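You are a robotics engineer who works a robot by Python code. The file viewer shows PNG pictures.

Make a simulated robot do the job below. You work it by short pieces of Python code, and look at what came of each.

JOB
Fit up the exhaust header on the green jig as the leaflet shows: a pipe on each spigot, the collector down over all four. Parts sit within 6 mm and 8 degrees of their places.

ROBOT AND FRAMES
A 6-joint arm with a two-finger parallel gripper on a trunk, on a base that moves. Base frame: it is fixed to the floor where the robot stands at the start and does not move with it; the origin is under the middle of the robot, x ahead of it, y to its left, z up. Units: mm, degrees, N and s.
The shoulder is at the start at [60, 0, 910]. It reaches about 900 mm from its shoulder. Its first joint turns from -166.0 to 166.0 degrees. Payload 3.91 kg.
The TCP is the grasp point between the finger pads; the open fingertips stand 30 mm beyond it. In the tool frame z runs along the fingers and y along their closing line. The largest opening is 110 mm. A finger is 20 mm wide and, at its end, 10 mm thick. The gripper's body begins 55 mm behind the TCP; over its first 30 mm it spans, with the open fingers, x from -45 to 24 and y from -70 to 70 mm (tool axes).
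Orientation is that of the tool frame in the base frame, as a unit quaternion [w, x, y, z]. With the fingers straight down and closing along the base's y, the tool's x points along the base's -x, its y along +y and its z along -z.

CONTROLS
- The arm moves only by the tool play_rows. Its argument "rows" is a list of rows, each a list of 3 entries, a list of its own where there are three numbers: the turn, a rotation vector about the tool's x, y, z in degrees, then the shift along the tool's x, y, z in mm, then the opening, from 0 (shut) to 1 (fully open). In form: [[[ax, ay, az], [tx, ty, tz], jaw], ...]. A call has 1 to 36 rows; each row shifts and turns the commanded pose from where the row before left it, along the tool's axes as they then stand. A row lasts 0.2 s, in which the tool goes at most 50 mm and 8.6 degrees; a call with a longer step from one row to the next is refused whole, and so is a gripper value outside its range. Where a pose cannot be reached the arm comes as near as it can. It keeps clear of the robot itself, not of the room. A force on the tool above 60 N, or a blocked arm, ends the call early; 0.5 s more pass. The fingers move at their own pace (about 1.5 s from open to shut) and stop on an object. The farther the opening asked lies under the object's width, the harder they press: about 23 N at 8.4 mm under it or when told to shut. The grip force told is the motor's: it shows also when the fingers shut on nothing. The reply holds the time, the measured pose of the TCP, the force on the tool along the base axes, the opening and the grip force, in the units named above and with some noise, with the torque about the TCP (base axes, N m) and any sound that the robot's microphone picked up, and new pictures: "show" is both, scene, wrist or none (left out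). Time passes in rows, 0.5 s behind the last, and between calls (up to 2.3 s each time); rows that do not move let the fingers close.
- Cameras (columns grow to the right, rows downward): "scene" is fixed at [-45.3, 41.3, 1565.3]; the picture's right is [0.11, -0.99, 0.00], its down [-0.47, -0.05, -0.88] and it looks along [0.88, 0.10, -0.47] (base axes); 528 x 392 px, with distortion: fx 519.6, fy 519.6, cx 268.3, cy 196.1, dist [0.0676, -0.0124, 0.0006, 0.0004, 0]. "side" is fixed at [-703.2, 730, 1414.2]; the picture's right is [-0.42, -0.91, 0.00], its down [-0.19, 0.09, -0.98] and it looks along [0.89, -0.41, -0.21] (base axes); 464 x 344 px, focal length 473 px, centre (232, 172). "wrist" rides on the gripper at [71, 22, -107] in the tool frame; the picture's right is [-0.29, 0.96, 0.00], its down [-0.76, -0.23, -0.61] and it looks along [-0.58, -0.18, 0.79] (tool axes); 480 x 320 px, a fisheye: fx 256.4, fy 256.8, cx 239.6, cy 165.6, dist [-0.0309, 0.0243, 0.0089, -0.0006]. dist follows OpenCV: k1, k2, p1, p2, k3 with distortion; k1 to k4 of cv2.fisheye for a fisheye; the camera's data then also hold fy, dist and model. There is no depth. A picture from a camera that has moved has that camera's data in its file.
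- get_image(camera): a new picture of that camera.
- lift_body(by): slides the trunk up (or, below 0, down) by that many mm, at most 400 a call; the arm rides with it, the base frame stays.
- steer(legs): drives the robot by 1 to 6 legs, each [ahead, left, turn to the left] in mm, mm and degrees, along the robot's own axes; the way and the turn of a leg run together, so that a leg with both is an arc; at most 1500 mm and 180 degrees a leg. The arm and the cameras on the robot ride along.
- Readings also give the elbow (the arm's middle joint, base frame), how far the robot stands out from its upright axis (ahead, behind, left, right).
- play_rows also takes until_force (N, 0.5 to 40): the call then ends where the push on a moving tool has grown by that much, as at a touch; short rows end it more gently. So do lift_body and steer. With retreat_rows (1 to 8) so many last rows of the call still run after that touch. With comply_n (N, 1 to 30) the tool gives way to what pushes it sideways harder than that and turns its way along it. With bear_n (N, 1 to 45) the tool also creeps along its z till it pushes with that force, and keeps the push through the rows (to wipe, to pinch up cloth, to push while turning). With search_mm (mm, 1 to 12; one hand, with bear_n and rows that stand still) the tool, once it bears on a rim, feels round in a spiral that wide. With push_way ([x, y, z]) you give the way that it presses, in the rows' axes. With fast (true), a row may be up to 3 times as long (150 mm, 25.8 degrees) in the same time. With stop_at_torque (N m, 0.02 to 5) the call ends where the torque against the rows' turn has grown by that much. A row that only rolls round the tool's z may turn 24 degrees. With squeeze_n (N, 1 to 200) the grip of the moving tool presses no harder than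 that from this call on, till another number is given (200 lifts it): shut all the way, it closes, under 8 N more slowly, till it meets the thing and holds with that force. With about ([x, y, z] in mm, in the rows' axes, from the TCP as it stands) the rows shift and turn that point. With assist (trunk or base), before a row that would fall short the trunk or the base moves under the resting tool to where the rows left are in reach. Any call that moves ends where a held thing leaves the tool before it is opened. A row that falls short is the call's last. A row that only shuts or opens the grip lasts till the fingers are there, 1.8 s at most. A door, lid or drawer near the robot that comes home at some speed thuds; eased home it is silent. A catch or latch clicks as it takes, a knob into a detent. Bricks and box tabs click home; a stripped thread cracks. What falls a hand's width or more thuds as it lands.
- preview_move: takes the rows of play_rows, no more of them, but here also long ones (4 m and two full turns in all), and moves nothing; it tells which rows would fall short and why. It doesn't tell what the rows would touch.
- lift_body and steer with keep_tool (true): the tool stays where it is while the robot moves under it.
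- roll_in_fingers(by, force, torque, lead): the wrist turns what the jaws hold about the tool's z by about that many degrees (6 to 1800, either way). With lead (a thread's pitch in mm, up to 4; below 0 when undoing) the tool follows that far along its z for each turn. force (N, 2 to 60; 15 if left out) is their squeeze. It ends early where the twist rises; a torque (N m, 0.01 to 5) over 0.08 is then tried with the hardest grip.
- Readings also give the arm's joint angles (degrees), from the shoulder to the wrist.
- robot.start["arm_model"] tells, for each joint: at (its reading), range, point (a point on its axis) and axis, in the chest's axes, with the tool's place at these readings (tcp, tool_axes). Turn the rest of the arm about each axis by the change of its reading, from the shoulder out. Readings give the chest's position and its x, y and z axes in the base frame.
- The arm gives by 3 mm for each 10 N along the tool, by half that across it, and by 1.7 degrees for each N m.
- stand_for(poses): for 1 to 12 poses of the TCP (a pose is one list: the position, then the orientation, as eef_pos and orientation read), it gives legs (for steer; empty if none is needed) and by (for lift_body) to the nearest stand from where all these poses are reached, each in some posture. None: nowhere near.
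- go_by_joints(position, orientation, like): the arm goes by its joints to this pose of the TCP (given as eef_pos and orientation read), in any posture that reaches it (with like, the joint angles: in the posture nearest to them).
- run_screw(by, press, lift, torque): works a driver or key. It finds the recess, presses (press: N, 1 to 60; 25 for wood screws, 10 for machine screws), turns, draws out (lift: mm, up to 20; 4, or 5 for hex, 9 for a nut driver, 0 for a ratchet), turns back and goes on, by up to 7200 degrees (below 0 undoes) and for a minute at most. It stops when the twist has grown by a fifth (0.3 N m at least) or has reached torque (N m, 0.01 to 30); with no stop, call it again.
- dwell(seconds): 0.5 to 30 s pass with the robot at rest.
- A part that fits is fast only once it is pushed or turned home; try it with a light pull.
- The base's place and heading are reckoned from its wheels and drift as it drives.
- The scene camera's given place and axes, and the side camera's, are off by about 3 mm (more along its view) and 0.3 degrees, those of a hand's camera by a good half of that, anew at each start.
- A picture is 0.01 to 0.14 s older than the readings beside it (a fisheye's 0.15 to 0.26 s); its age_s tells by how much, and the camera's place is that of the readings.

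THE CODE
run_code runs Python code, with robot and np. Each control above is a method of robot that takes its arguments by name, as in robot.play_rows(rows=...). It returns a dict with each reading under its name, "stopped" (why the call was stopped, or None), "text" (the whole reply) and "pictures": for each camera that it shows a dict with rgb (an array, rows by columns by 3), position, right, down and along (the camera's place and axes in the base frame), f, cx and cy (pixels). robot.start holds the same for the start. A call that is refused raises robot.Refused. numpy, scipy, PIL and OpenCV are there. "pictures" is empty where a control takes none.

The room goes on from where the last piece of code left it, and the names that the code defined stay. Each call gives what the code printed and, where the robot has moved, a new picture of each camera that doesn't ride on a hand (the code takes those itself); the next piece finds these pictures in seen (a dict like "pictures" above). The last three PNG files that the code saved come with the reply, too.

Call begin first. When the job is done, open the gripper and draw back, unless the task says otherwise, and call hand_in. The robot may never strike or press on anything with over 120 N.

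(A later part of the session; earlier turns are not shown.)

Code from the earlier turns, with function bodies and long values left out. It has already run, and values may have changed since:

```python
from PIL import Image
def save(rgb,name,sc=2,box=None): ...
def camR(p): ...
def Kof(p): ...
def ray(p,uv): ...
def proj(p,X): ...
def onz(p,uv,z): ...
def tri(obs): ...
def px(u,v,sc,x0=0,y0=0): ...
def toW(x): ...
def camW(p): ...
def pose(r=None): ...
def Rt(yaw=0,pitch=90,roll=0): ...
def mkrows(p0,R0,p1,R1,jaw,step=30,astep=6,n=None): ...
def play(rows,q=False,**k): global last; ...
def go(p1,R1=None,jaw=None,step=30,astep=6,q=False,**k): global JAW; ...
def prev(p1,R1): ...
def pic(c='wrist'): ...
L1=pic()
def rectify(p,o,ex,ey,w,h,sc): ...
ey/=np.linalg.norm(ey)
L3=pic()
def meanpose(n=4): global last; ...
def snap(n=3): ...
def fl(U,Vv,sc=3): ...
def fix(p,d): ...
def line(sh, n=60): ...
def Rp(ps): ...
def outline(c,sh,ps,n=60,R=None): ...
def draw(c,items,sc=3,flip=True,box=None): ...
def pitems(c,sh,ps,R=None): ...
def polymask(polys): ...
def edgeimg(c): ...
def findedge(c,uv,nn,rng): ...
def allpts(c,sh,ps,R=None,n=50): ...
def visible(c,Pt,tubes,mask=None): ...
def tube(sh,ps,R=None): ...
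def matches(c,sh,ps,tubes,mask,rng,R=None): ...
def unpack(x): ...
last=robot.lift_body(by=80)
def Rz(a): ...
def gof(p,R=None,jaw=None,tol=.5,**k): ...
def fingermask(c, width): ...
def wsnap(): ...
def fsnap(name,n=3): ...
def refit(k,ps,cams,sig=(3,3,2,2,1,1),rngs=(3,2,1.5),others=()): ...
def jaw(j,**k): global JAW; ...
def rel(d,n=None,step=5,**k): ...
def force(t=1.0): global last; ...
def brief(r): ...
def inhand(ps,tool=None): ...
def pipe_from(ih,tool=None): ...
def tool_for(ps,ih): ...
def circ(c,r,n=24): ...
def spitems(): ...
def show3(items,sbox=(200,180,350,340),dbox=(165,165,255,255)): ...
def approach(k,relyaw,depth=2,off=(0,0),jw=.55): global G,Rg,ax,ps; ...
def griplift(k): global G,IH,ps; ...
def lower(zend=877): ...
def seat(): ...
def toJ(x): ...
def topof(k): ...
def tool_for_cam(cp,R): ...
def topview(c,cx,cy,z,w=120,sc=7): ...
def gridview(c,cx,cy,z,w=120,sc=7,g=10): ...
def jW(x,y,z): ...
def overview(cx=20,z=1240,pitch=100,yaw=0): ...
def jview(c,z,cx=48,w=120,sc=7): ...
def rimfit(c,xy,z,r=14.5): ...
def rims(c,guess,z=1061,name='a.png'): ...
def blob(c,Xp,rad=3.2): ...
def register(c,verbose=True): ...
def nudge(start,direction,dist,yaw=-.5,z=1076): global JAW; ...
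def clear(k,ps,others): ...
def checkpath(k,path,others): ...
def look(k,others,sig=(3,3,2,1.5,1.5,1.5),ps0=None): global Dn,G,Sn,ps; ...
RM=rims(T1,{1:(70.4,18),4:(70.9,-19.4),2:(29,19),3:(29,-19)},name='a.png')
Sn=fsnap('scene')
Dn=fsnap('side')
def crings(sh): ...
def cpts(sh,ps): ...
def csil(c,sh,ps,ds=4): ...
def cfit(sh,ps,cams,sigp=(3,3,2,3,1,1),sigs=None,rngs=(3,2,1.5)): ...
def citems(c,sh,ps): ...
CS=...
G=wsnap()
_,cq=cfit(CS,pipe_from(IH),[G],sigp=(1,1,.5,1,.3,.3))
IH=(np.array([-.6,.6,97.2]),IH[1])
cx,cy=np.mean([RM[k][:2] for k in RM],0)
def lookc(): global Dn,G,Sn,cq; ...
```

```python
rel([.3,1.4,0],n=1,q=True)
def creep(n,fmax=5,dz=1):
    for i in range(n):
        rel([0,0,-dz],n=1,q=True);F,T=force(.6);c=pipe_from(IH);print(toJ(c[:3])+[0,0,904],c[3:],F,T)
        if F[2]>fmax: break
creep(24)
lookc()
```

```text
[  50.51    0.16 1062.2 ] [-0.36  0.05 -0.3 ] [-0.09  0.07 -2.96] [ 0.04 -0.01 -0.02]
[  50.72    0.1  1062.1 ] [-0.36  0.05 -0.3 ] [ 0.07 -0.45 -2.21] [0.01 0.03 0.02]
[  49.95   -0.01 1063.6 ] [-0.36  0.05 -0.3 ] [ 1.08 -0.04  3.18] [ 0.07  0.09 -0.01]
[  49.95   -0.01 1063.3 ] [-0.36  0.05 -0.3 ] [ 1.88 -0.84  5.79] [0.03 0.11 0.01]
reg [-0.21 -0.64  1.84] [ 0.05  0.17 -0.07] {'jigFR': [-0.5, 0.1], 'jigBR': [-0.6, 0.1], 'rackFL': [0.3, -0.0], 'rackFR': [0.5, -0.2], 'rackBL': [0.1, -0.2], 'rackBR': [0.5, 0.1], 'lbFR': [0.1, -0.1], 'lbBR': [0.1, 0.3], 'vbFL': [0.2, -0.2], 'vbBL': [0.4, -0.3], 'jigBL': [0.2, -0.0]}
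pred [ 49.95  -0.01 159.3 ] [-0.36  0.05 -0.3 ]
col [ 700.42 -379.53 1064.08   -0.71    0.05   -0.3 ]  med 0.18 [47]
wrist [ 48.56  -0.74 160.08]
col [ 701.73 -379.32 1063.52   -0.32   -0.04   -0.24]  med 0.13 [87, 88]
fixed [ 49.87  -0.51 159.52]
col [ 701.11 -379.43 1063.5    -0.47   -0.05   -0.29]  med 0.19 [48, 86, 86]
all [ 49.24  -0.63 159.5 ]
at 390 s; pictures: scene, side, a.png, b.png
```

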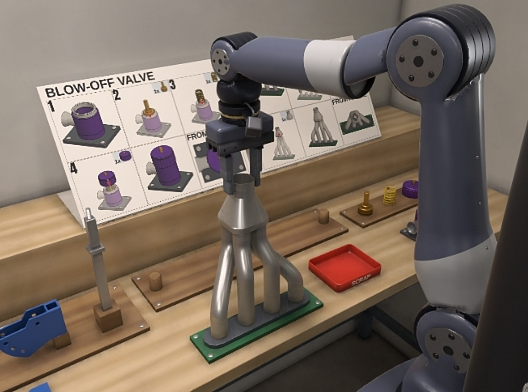

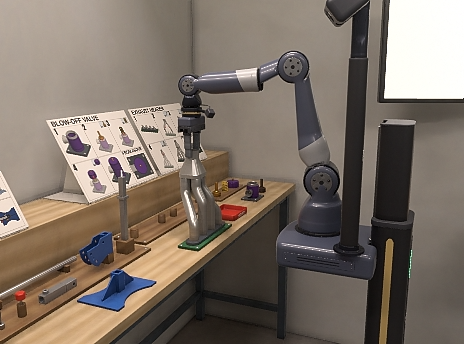

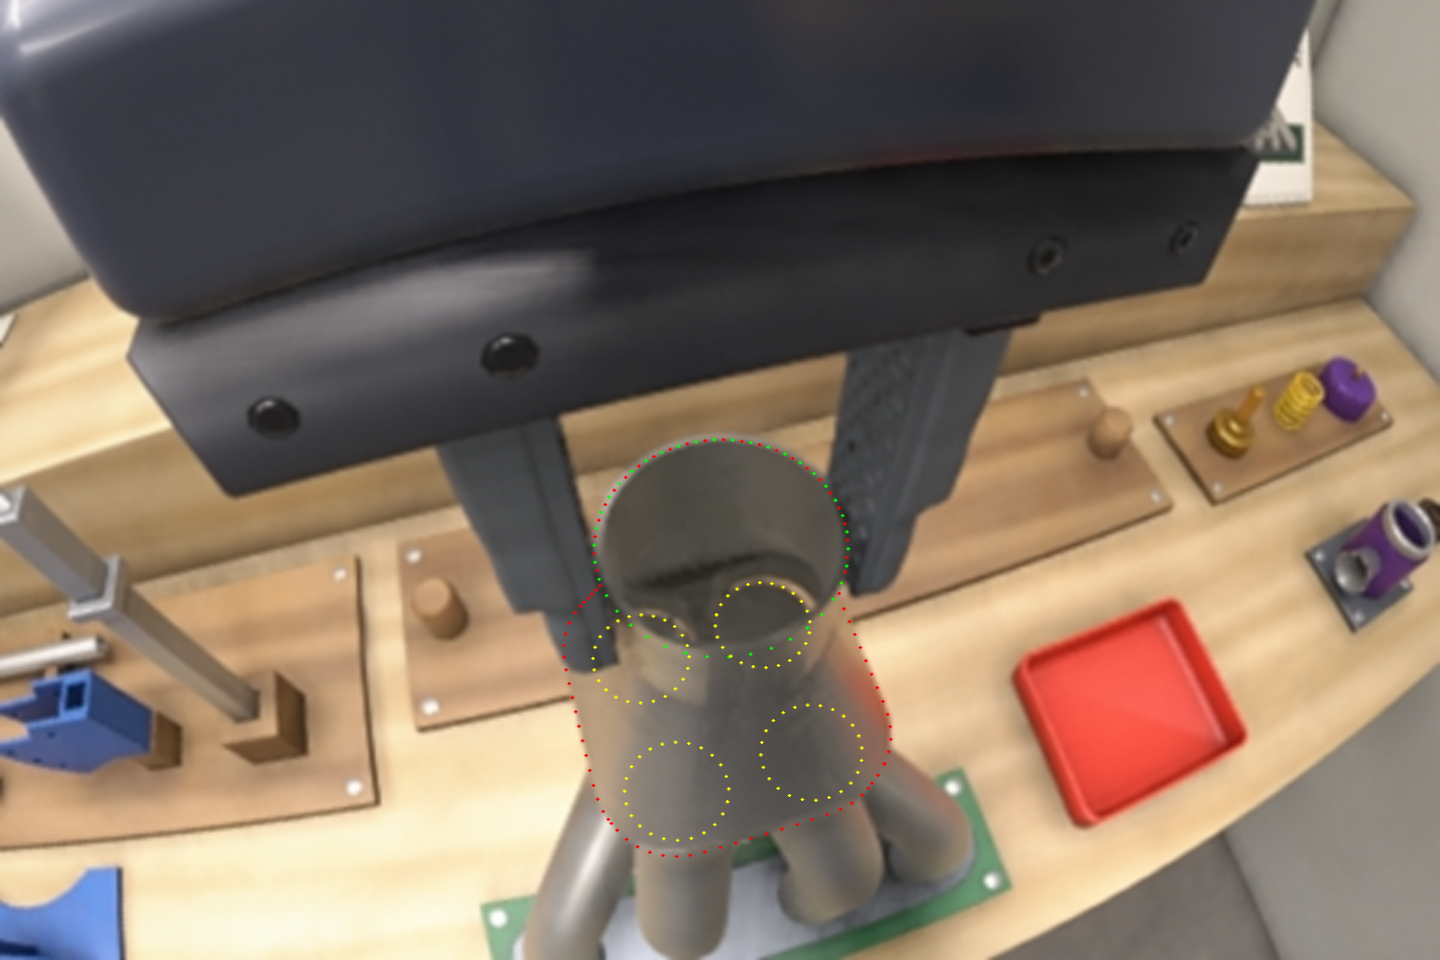

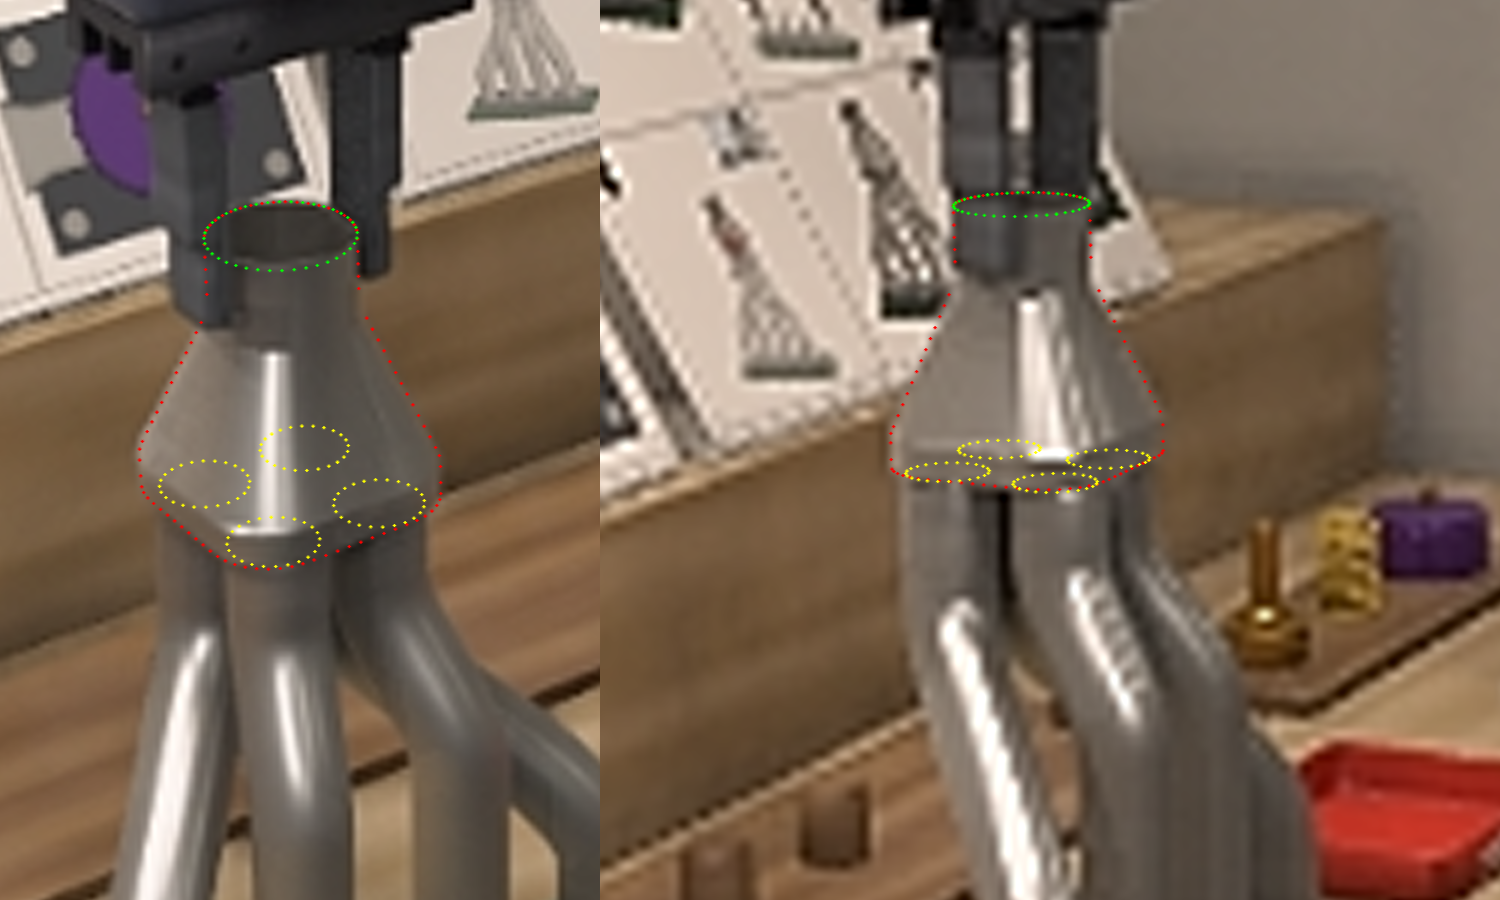

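```python
W0=np.array([0,0,-2.8]);T0=np.array([0.01,0,0.])
def ft(t=.8):
    global last
    Fs=[];Ts=[]
    for i in range(3):
        F,T=force(.5);Fs.append(F);Ts.append(T)
    F=np.mean(Fs,0)-W0;T=np.mean(Ts,0)-T0;c=pipe_from(IH)
    r=np.array([(-.097*F[0]-T[1])/F[2],(T[0]-.097*F[1])/F[2]])*1000 if F[2]>1.5 else None
    print(toJ(c[:3])+[0,0,904],c[3:],'F',F,'T',T,'touch at',r);return F,c
def creep(n,fmax=5,dz=1):
    for i in range(n):
        rel([0,0,-dz],n=1,q=True);F,c=ft()
        if F[2]>fmax: break
rel([0,0,4],n=2,q=True);ft()
rel([-1.8,0,0],n=1,q=True);ft()
creep(8,4.5)
lookc()
```

```text
[  48.76   -0.16 1064.6 ] [-0.36  0.05 -0.3 ] F [ 0.04 -0.06 -0.28] T [-0.01  0.02  0.01] touch at None
[  47.57   -0.44 1062.3 ] [-0.36  0.05 -0.3 ] F [-0.09 -0.23 -0.27] T [0.   0.01 0.  ] touch at None
[  47.79   -0.5  1061.8 ] [-0.36  0.05 -0.3 ] F [-0.02 -0.2  -0.4 ] T [-0.    0.02 -0.02] touch at None
[  47.57   -0.44 1062.3 ] [-0.36  0.05 -0.3 ] F [-0.16  0.1  -0.1 ] T [-0.02 -0.   -0.02] touch at None
[  48.21   -1.96 1060.8 ] [-0.51 -0.31 -0.32] F [ 0.9  -0.77  2.65] T [-0.06 -0.21 -0.04] touch at [45.45  6.4 ]
[  48.42   -1.9  1060.6 ] [-0.36 -0.35 -0.21] F [-0.32  0.05  3.7 ] T [ 0.02 -0.07 -0.01] touch at [27.86  2.83]
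[  48.61   -1.97 1060.41] [-0.36 -0.46 -0.25] F [-0.57  0.26  6.  ] T [ 0.03 -0.15  0.03] touch at [34.82  0.15]
reg [-0.87 -0.99  1.46] [ 0.11  0.1  -0.02] {'jigFR': [-0.7, 0.1], 'jigBR': [-0.7, 0.0], 'rackFL': [0.2, 0.1], 'rackFR': [0.5, -0.2], 'rackBL': [0.1, -0.2], 'rackBR': [0.4, -0.1], 'lbFR': [-0.0, 0.0], 'lbBR': [0.1, 0.2], 'vbFL': [0.1, -0.3], 'vbBL': [0.6, -0.3], 'jigBL': [0.3, -0.1]}
pred [ 48.61  -1.97 156.41] [-0.36 -0.46 -0.25]
col [ 700.19 -379.31 1061.84   -0.56   -0.46   -0.25]  med 0.26 [50]
wrist [ 48.32  -0.52 157.84]
col [ 701.32 -379.09 1062.11   -0.29   -0.7    -0.16]  med 0.13 [87, 93]
fixed [ 49.45  -0.29 158.11]
col [ 701.22 -379.18 1061.96   -0.46   -1.14   -0.18]  med 0.16 [48, 88, 92]
all [ 49.35  -0.39 157.96]
at 404 s; pictures: scene, side, a.png, b.png
```

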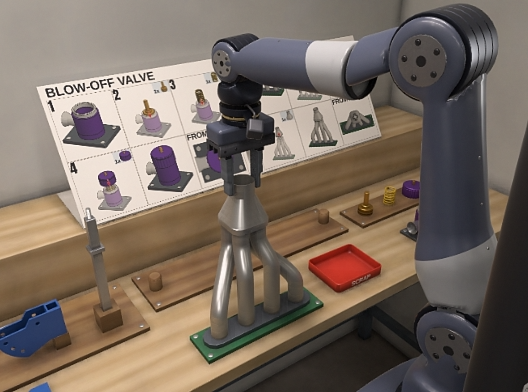

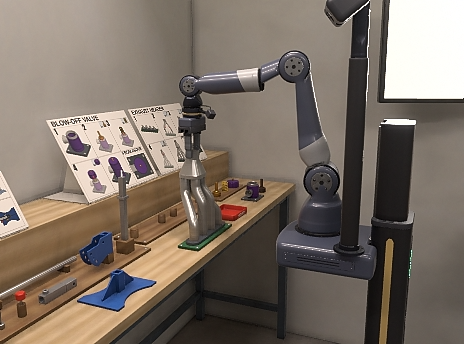

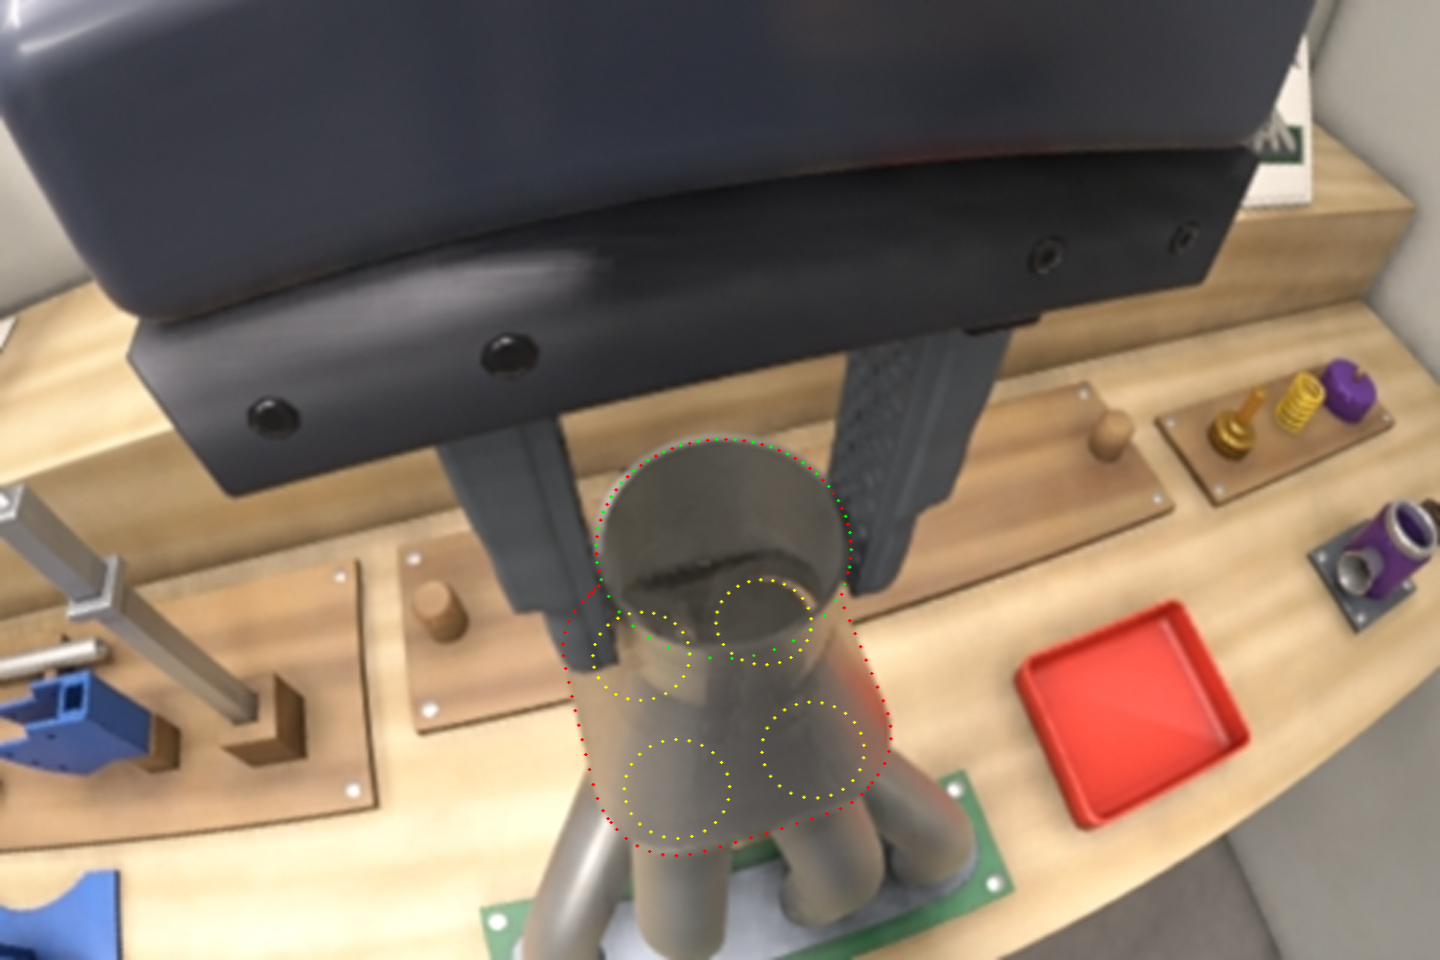

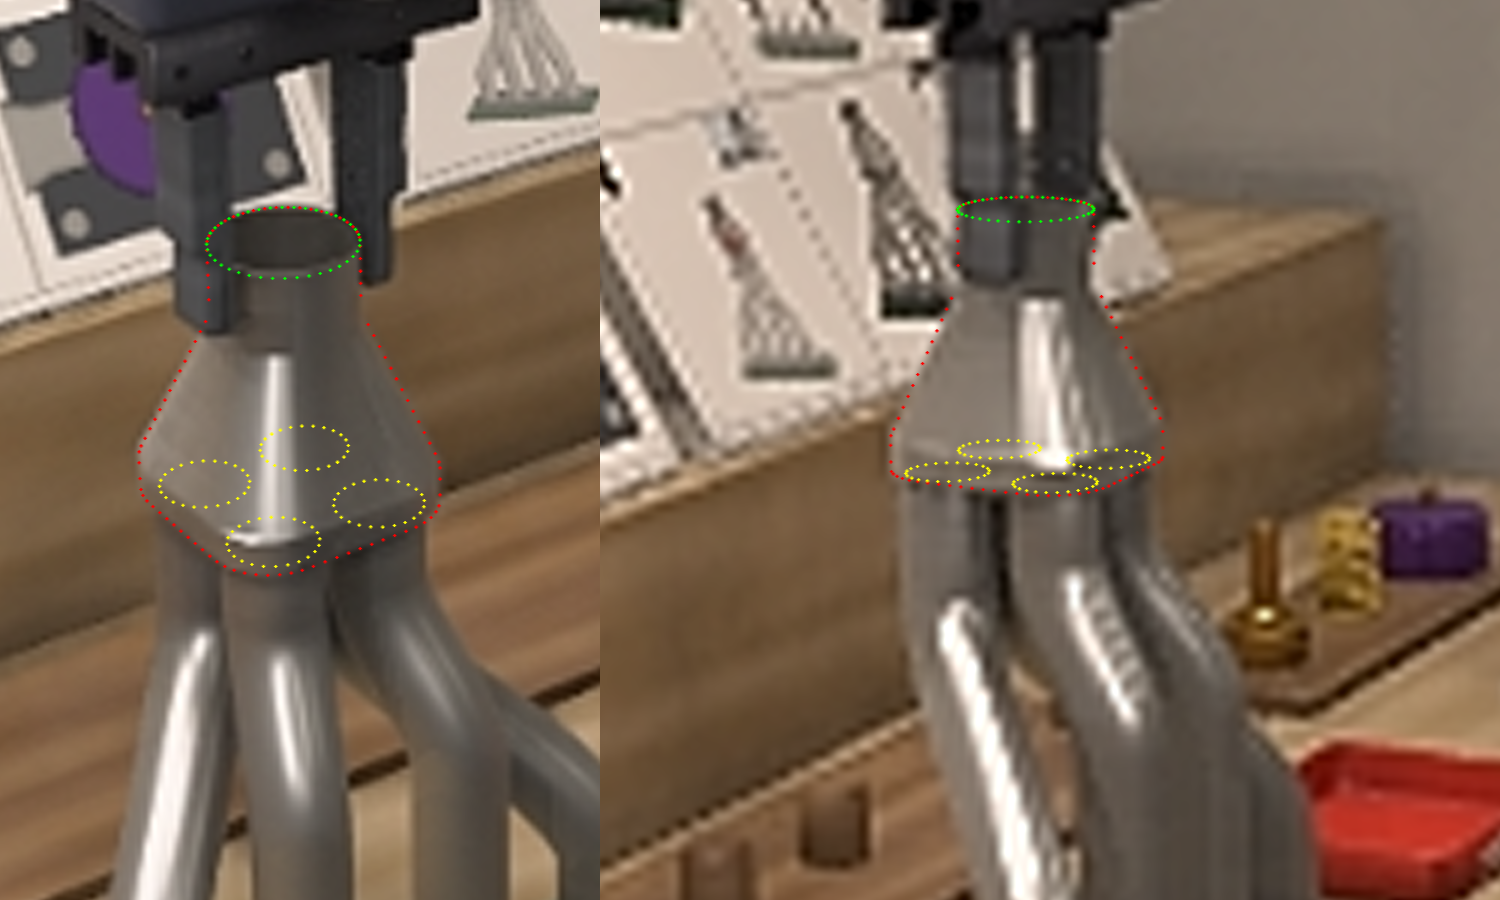

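```python
rel([0,0,1.5],n=1,q=True);F,c=ft()
for i in range(6):
    rel([.9,0,0],n=1,q=True);F,c=ft()
    if F[2]<1.5:
        rel([0,0,-1],n=1,q=True);F,c=ft()
        if F[2]<1.5:
            rel([0,0,-1],n=1,q=True);F,c=ft()
            if F[2]<2: break
    if abs(F[0])>5: break
lookc()
```

```text
[  48.57   -1.98 1060.41] [-0.4  -0.57 -0.29] F [-0.05  0.05  4.17] T [ 0.   -0.14 -0.  ] touch at [35.53 -0.05]
[  49.15   -2.23 1060.41] [-0.51 -0.57 -0.29] F [-0.32  0.3   3.86] T [ 0.01 -0.12  0.02] touch at [38.31 -3.75]
[  51.65   -0.33 1059.1 ] [-0.4  -0.31 -0.32] F [-0.11 -0.02  0.05] T [-0.02  0.02  0.01] touch at None
[  51.65   -0.33 1059.  ] [-0.4  -0.31 -0.32] F [-0.45  0.15 -0.14] T [-0.01  0.01 -0.01] touch at None
[  50.53    0.06 1057.51] [-0.4  -0.46 -0.25] F [ 0.87 -0.17 -0.17] T [-0.04 -0.07  0.01] touch at None
reg [-0.4  -1.13  0.55] [ 0.1  0.1 -0. ] {'jigFR': [-0.5, 0.1], 'jigBR': [-0.5, 0.0], 'rackFL': [0.3, 0.1], 'rackFR': [0.6, -0.4], 'rackBL': [0.2, -0.1], 'rackBR': [0.4, -0.2], 'lbFR': [0.1, -0.1], 'lbBR': [0.1, 0.2], 'vbFL': [0.1, -0.1], 'vbBL': [0.5, -0.4], 'jigBL': [0.1, 0.1]}
pred [ 50.53   0.06 153.51] [-0.4  -0.46 -0.25]
col [ 702.39 -379.56 1058.08   -1.09   -0.46   -0.25]  med 0.21 [51]
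wrist [ 50.52  -0.75 154.08]
col [ 702.57 -378.61 1059.46   -0.41   -0.55   -0.28]  med 0.13 [89, 93]
fixed [ 50.7    0.2  155.46]
col [ 702.83 -379.16 1059.07   -0.52   -1.15   -0.25]  med 0.15 [53, 88, 95]
all [ 50.96  -0.34 155.07]
at 415 s; pictures: scene, side, a.png, b.png
```

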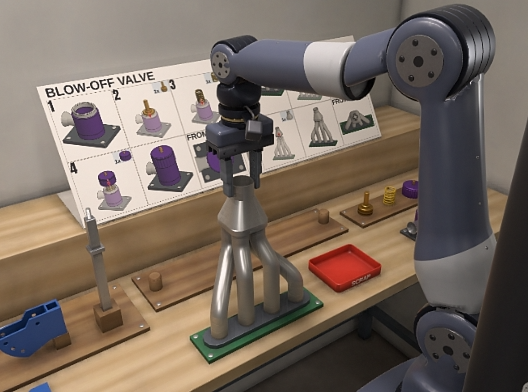

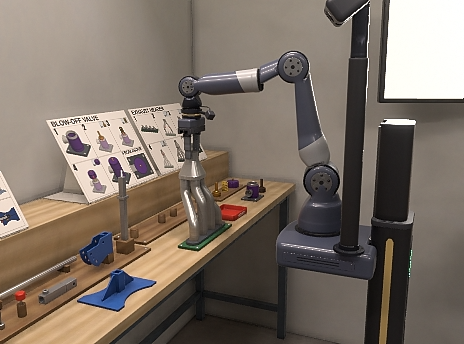

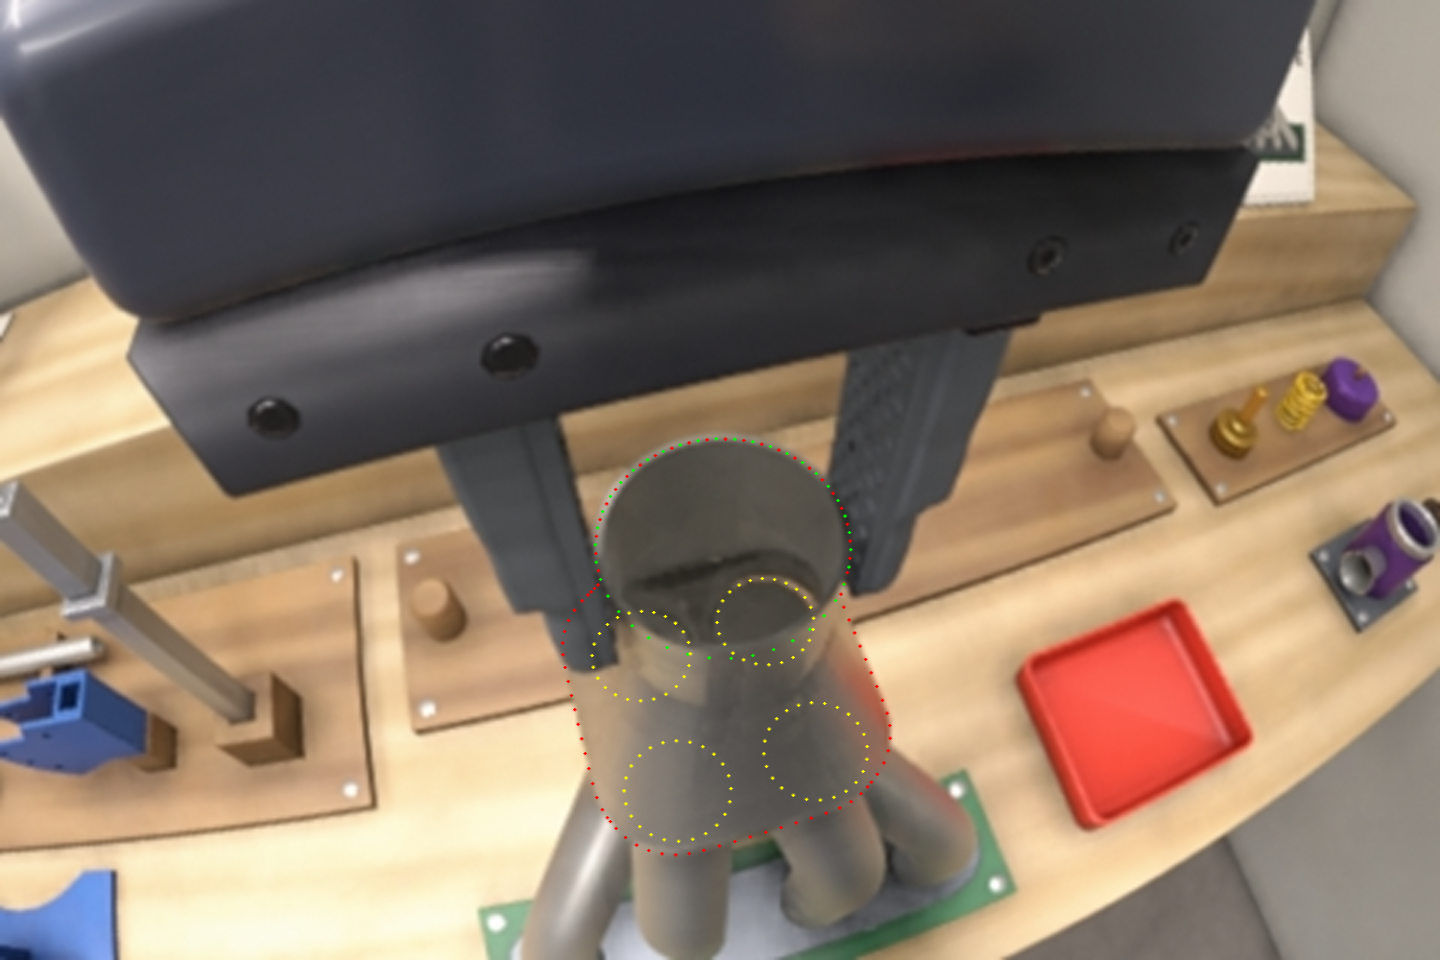

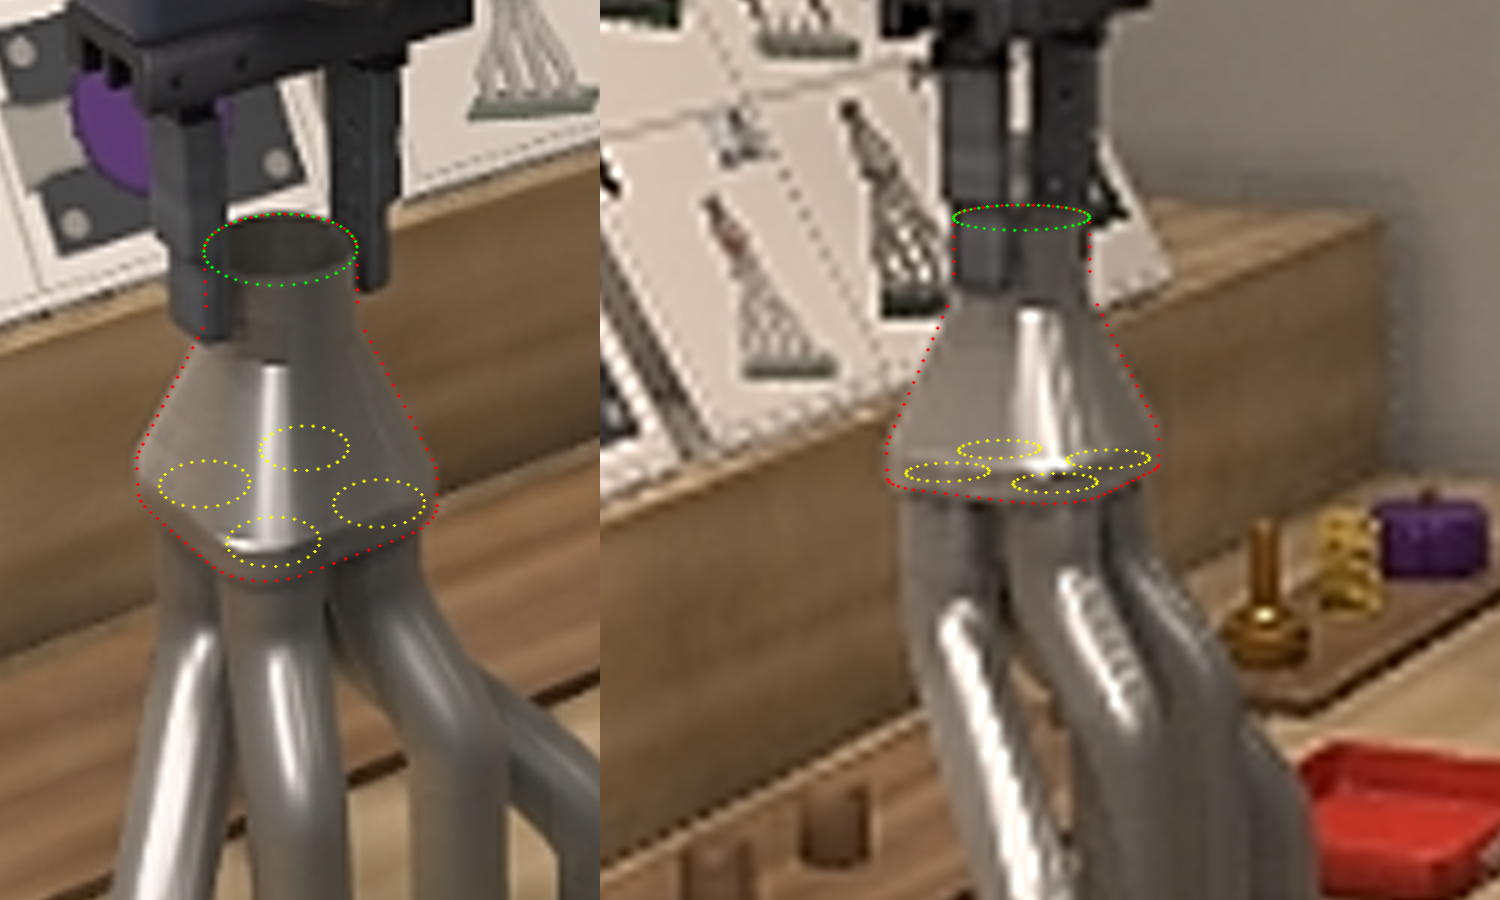

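```python
creep(3,6)
rel([-1.5,0,0],n=1,q=True);ft()
creep(24,7)
lookc()
```

```text
[  50.61   -0.01 1056.91] [-0.4  -0.46 -0.25] F [ 0.45  0.05 -0.01] T [-0.   -0.03  0.  ] touch at None
[  51.77   -0.5  1056.91] [-0.4  -0.46 -0.25] F [0.87 0.25 0.27] T [ 0.02 -0.11  0.01] touch at None
[  51.77   -0.5  1056.81] [-0.4  -0.46 -0.25] F [0.93 0.24 0.08] T [ 0.01 -0.08  0.01] touch at None
[  50.36   -0.59 1055.01] [-0.4  -0.46 -0.25] F [0.56 0.06 0.22] T [-0.   -0.11  0.01] touch at None
[  49.99    0.8  1053.61] [-0.4  -0.46 -0.25] F [1.04 0.24 0.1 ] T [ 0.01 -0.11  0.  ] touch at None
[  48.53    1.56 1052.41] [-0.4  -0.46 -0.25] F [ 1.01 -0.2   0.22] T [-0.02 -0.09 -0.  ] touch at None
[  47.95   -0.13 1051.4 ] [-0.36 -0.31 -0.32] F [ 0.75 -0.24 -0.43] T [-0.04 -0.05  0.01] touch at None
[  48.96   -0.19 1051.01] [-0.26 -0.57 -0.29] F [0.84 0.1  0.41] T [ 0.01 -0.11 -0.01] touch at None
[  49.78    0.15 1049.21] [-0.26 -0.57 -0.29] F [ 0.82 -0.2   0.32] T [-0.03 -0.08  0.  ] touch at None
[  49.47    0.69 1049.01] [-0.26 -0.57 -0.29] F [1.07 0.02 0.69] T [-0.   -0.11  0.  ] touch at None
[  49.66    0.21 1048.9 ] [-0.51 -0.38 -0.46] F [ 0.79 -0.05  0.93] T [-0.   -0.05  0.  ] touch at None
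[  48.91    0.5  1048.8 ] [-0.51 -0.31 -0.32] F [ 0.88 -0.2   4.66] T [0.04 0.01 0.01] touch at [-21.37  12.57]
[  48.94    0.56 1049.4 ] [-0.41 -0.03 -0.09] F [1.18 0.05 6.41] T [ 0.02  0.06 -0.01] touch at [-27.66   3.13]
[  49.16    0.5  1049.3 ] [-0.41 -0.03 -0.09] F [ 1.37  0.32 10.89] T [-0.    0.1   0.01] touch at [-21.55  -3.21]
reg [ 0.25 -2.09  1.65] [ 0.04  0.04 -0.02] {'jigFR': [-0.4, 0.2], 'jigBR': [-0.5, 0.1], 'rackFL': [0.2, 0.1], 'rackFR': [0.3, -0.3], 'rackBL': [-0.0, -0.2], 'rackBR': [0.4, -0.1], 'lbFR': [-0.1, -0.1], 'lbBR': [0.1, 0.2], 'vbFL': [0.0, -0.3], 'vbBL': [0.4, -0.2], 'jigBL': [0.3, 0.0]}
pred [ 49.16   0.5  145.3 ] [-0.41 -0.03 -0.09]
col [ 700.52 -379.56 1050.19   -0.8    -0.04   -0.08]  med 0.25 [55]
wrist [ 48.66  -0.77 146.19]
col [ 700.84 -378.52 1050.29   -0.34   -0.17   -0.01]  med 0.13 [89, 93]
fixed [ 48.97   0.28 146.29]
col [ 701.22 -379.38 1049.83   -0.46   -0.36   -0.03]  med 0.2 [54, 86, 91]
all [ 49.36  -0.58 145.83]
at 443 s; pictures: scene, side, a.png, b.png
```

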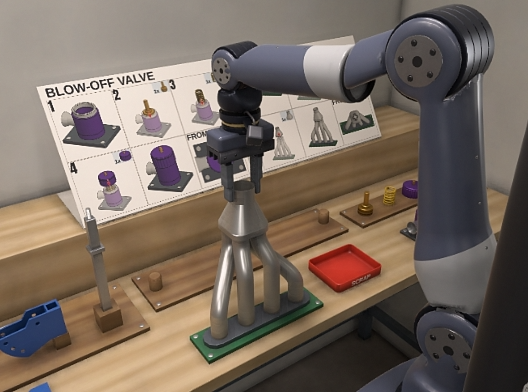

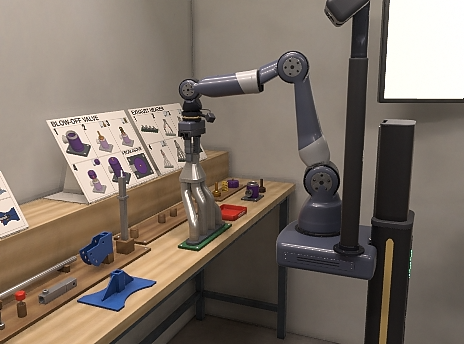

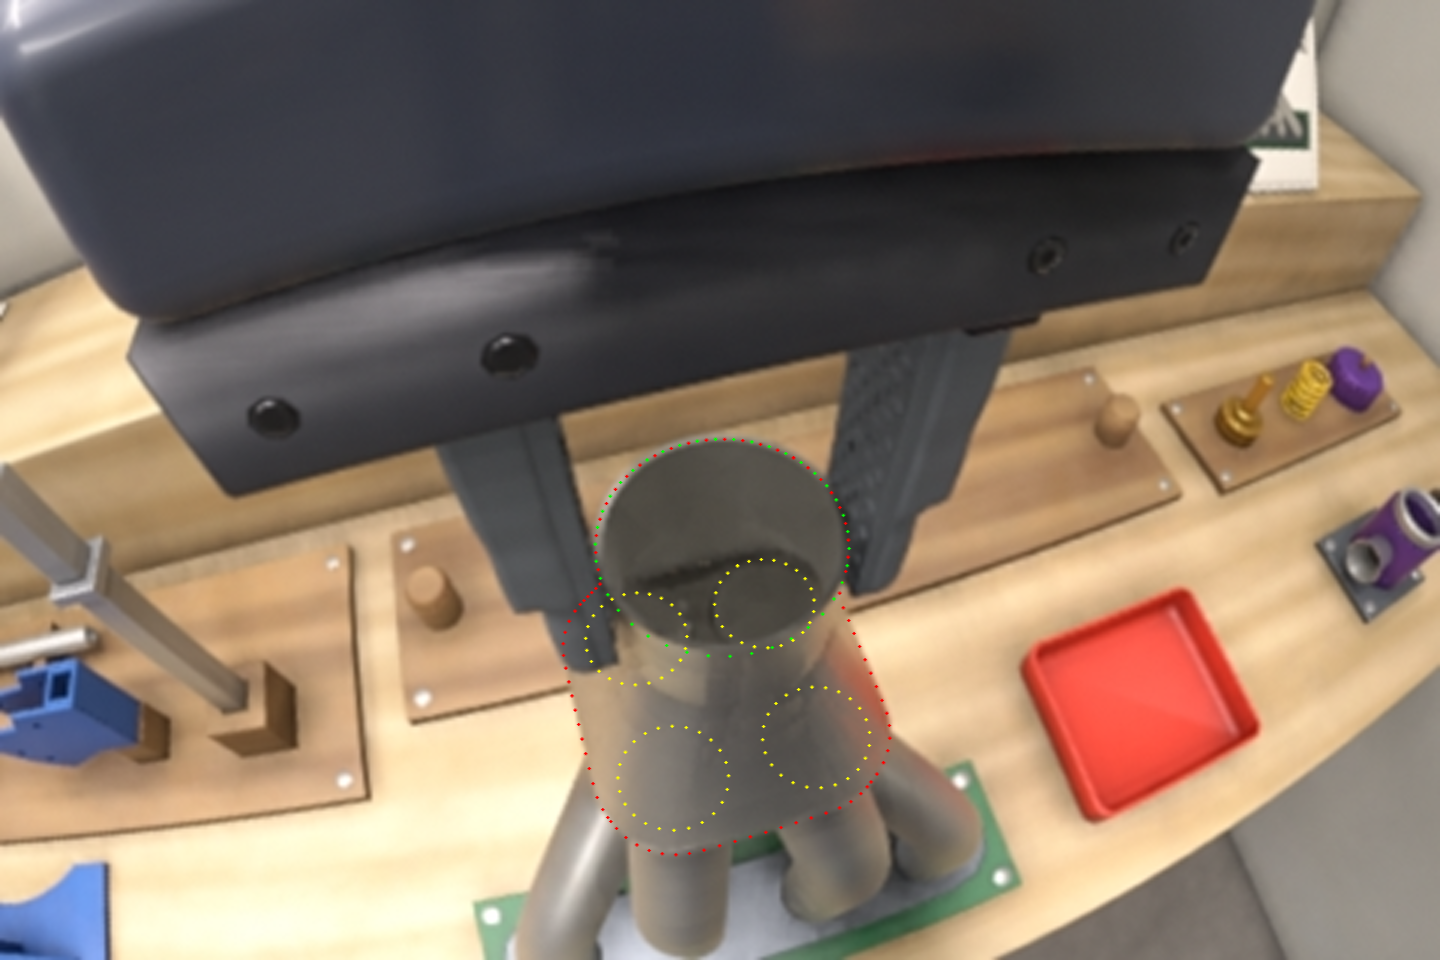

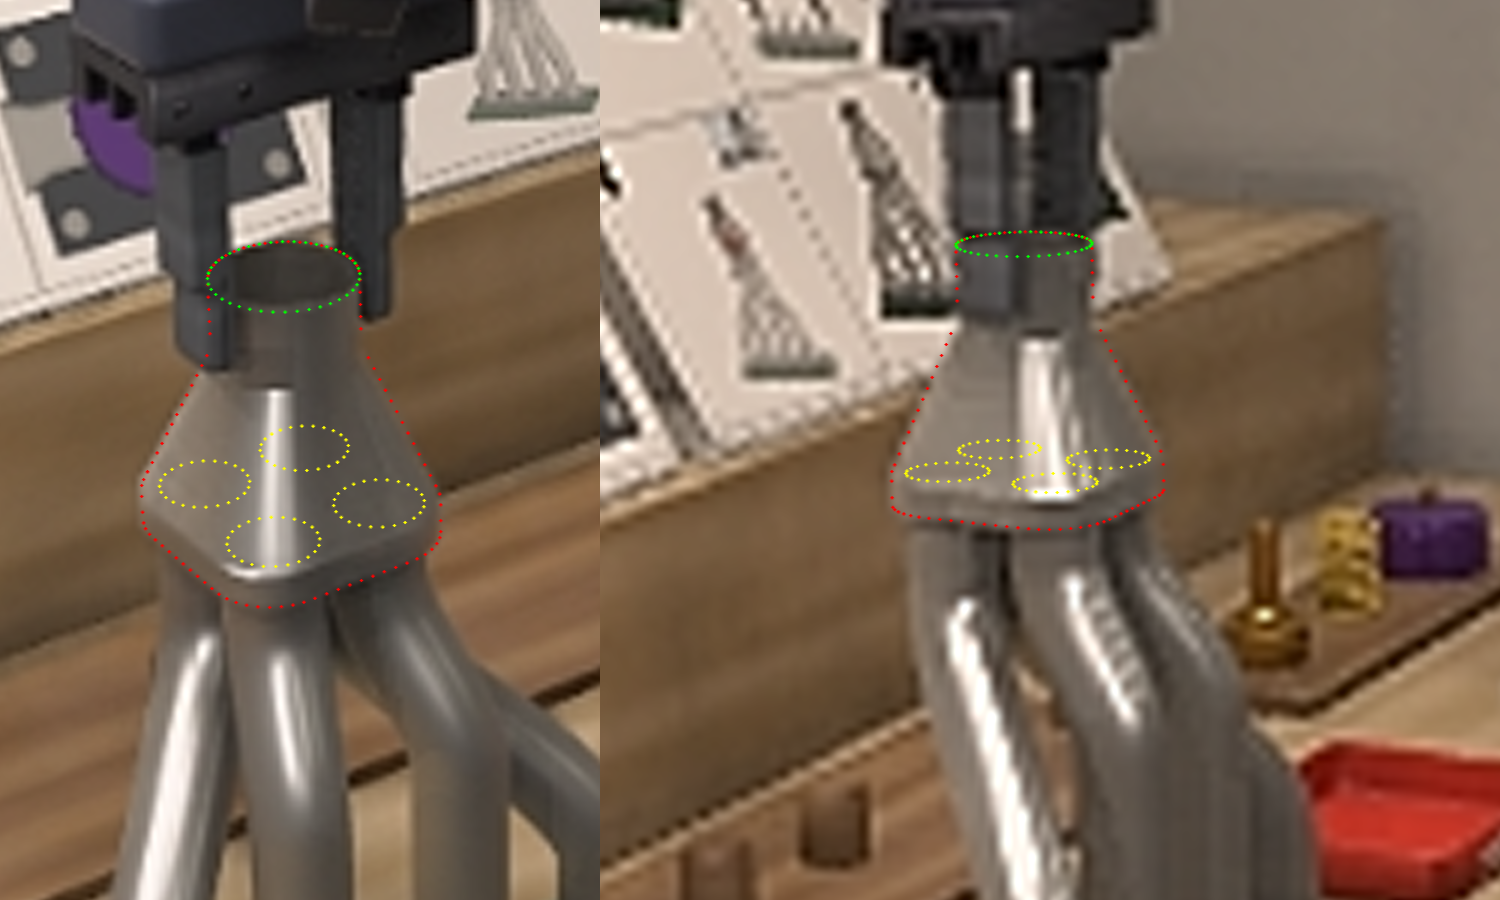

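```python
rel([0,0,2.5],n=2,q=True);ft()
jaw(.65)
rel([0,0,50],step=8)
JAW=1.0;jaw(1.0,q=True)
G=register(wsnap());Sn=fsnap('scene');Dn=fsnap('side')
_,cq=cfit(CS,cq,[G,Sn,Dn],sigp=(3,3,2,1,1,1));print('collector in jig',toJ(cq[:3]),cq[3:])
show3(lambda c:citems(c,CS,cq),sbox=(180,175,330,365),dbox=(150,135,240,255))
LA=rectify(L1,np.array([1145,-760,1260])+ey*180,[0,-1,0],ey,130,140,7);LB=rectify(L3,np.array([1145,-760,1260])+ey*180,[0,-1,0],ey,130,140,7)
Image.fromarray(np.hstack([LA,LB])).save('c.png')
```

```text
[  49.36    0.15 1049.4 ] [-0.41 -0.14 -0.13] F [1.05 0.9  4.16] T [ 0.03 -0.    0.  ] touch at [-24.3  -14.86]
t 446.7 pW [ 699.8  -379.82 1146.6 ] F [-0.01  0.2  -0.22] T [0.02 0.01 0.  ] w 71.7 g 0.0 stop None
t 448.5 pW [ 700.13 -379.3  1194.6 ] F [-0.47 -0.52 -0.7 ] T [0.01 0.04 0.  ] w 71.7 g 0.1 stop None
reg [ 0.25 -1.32  1.57] [ 0.03  0.03 -0.01] {'jigFR': [-0.5, 0.1], 'jigBR': [-0.5, 0.1], 'rackFL': [0.2, 0.0], 'rackFR': [0.3, -0.1], 'lbFR': [0.2, -0.1], 'vbFL': [0.2, -0.2], 'vbBL': [0.5, -0.4], 'jigBL': [0.3, 0.1]}
col [ 704.48 -379.26 1049.48   -0.57    0.04   -0.72]  med 0.13 [71, 95, 84]
collector in jig [ 52.61  -0.43 145.48] [-0.57  0.04 -0.72]
at 451 s; pictures: scene, side, a.png, b.png, c.png
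```

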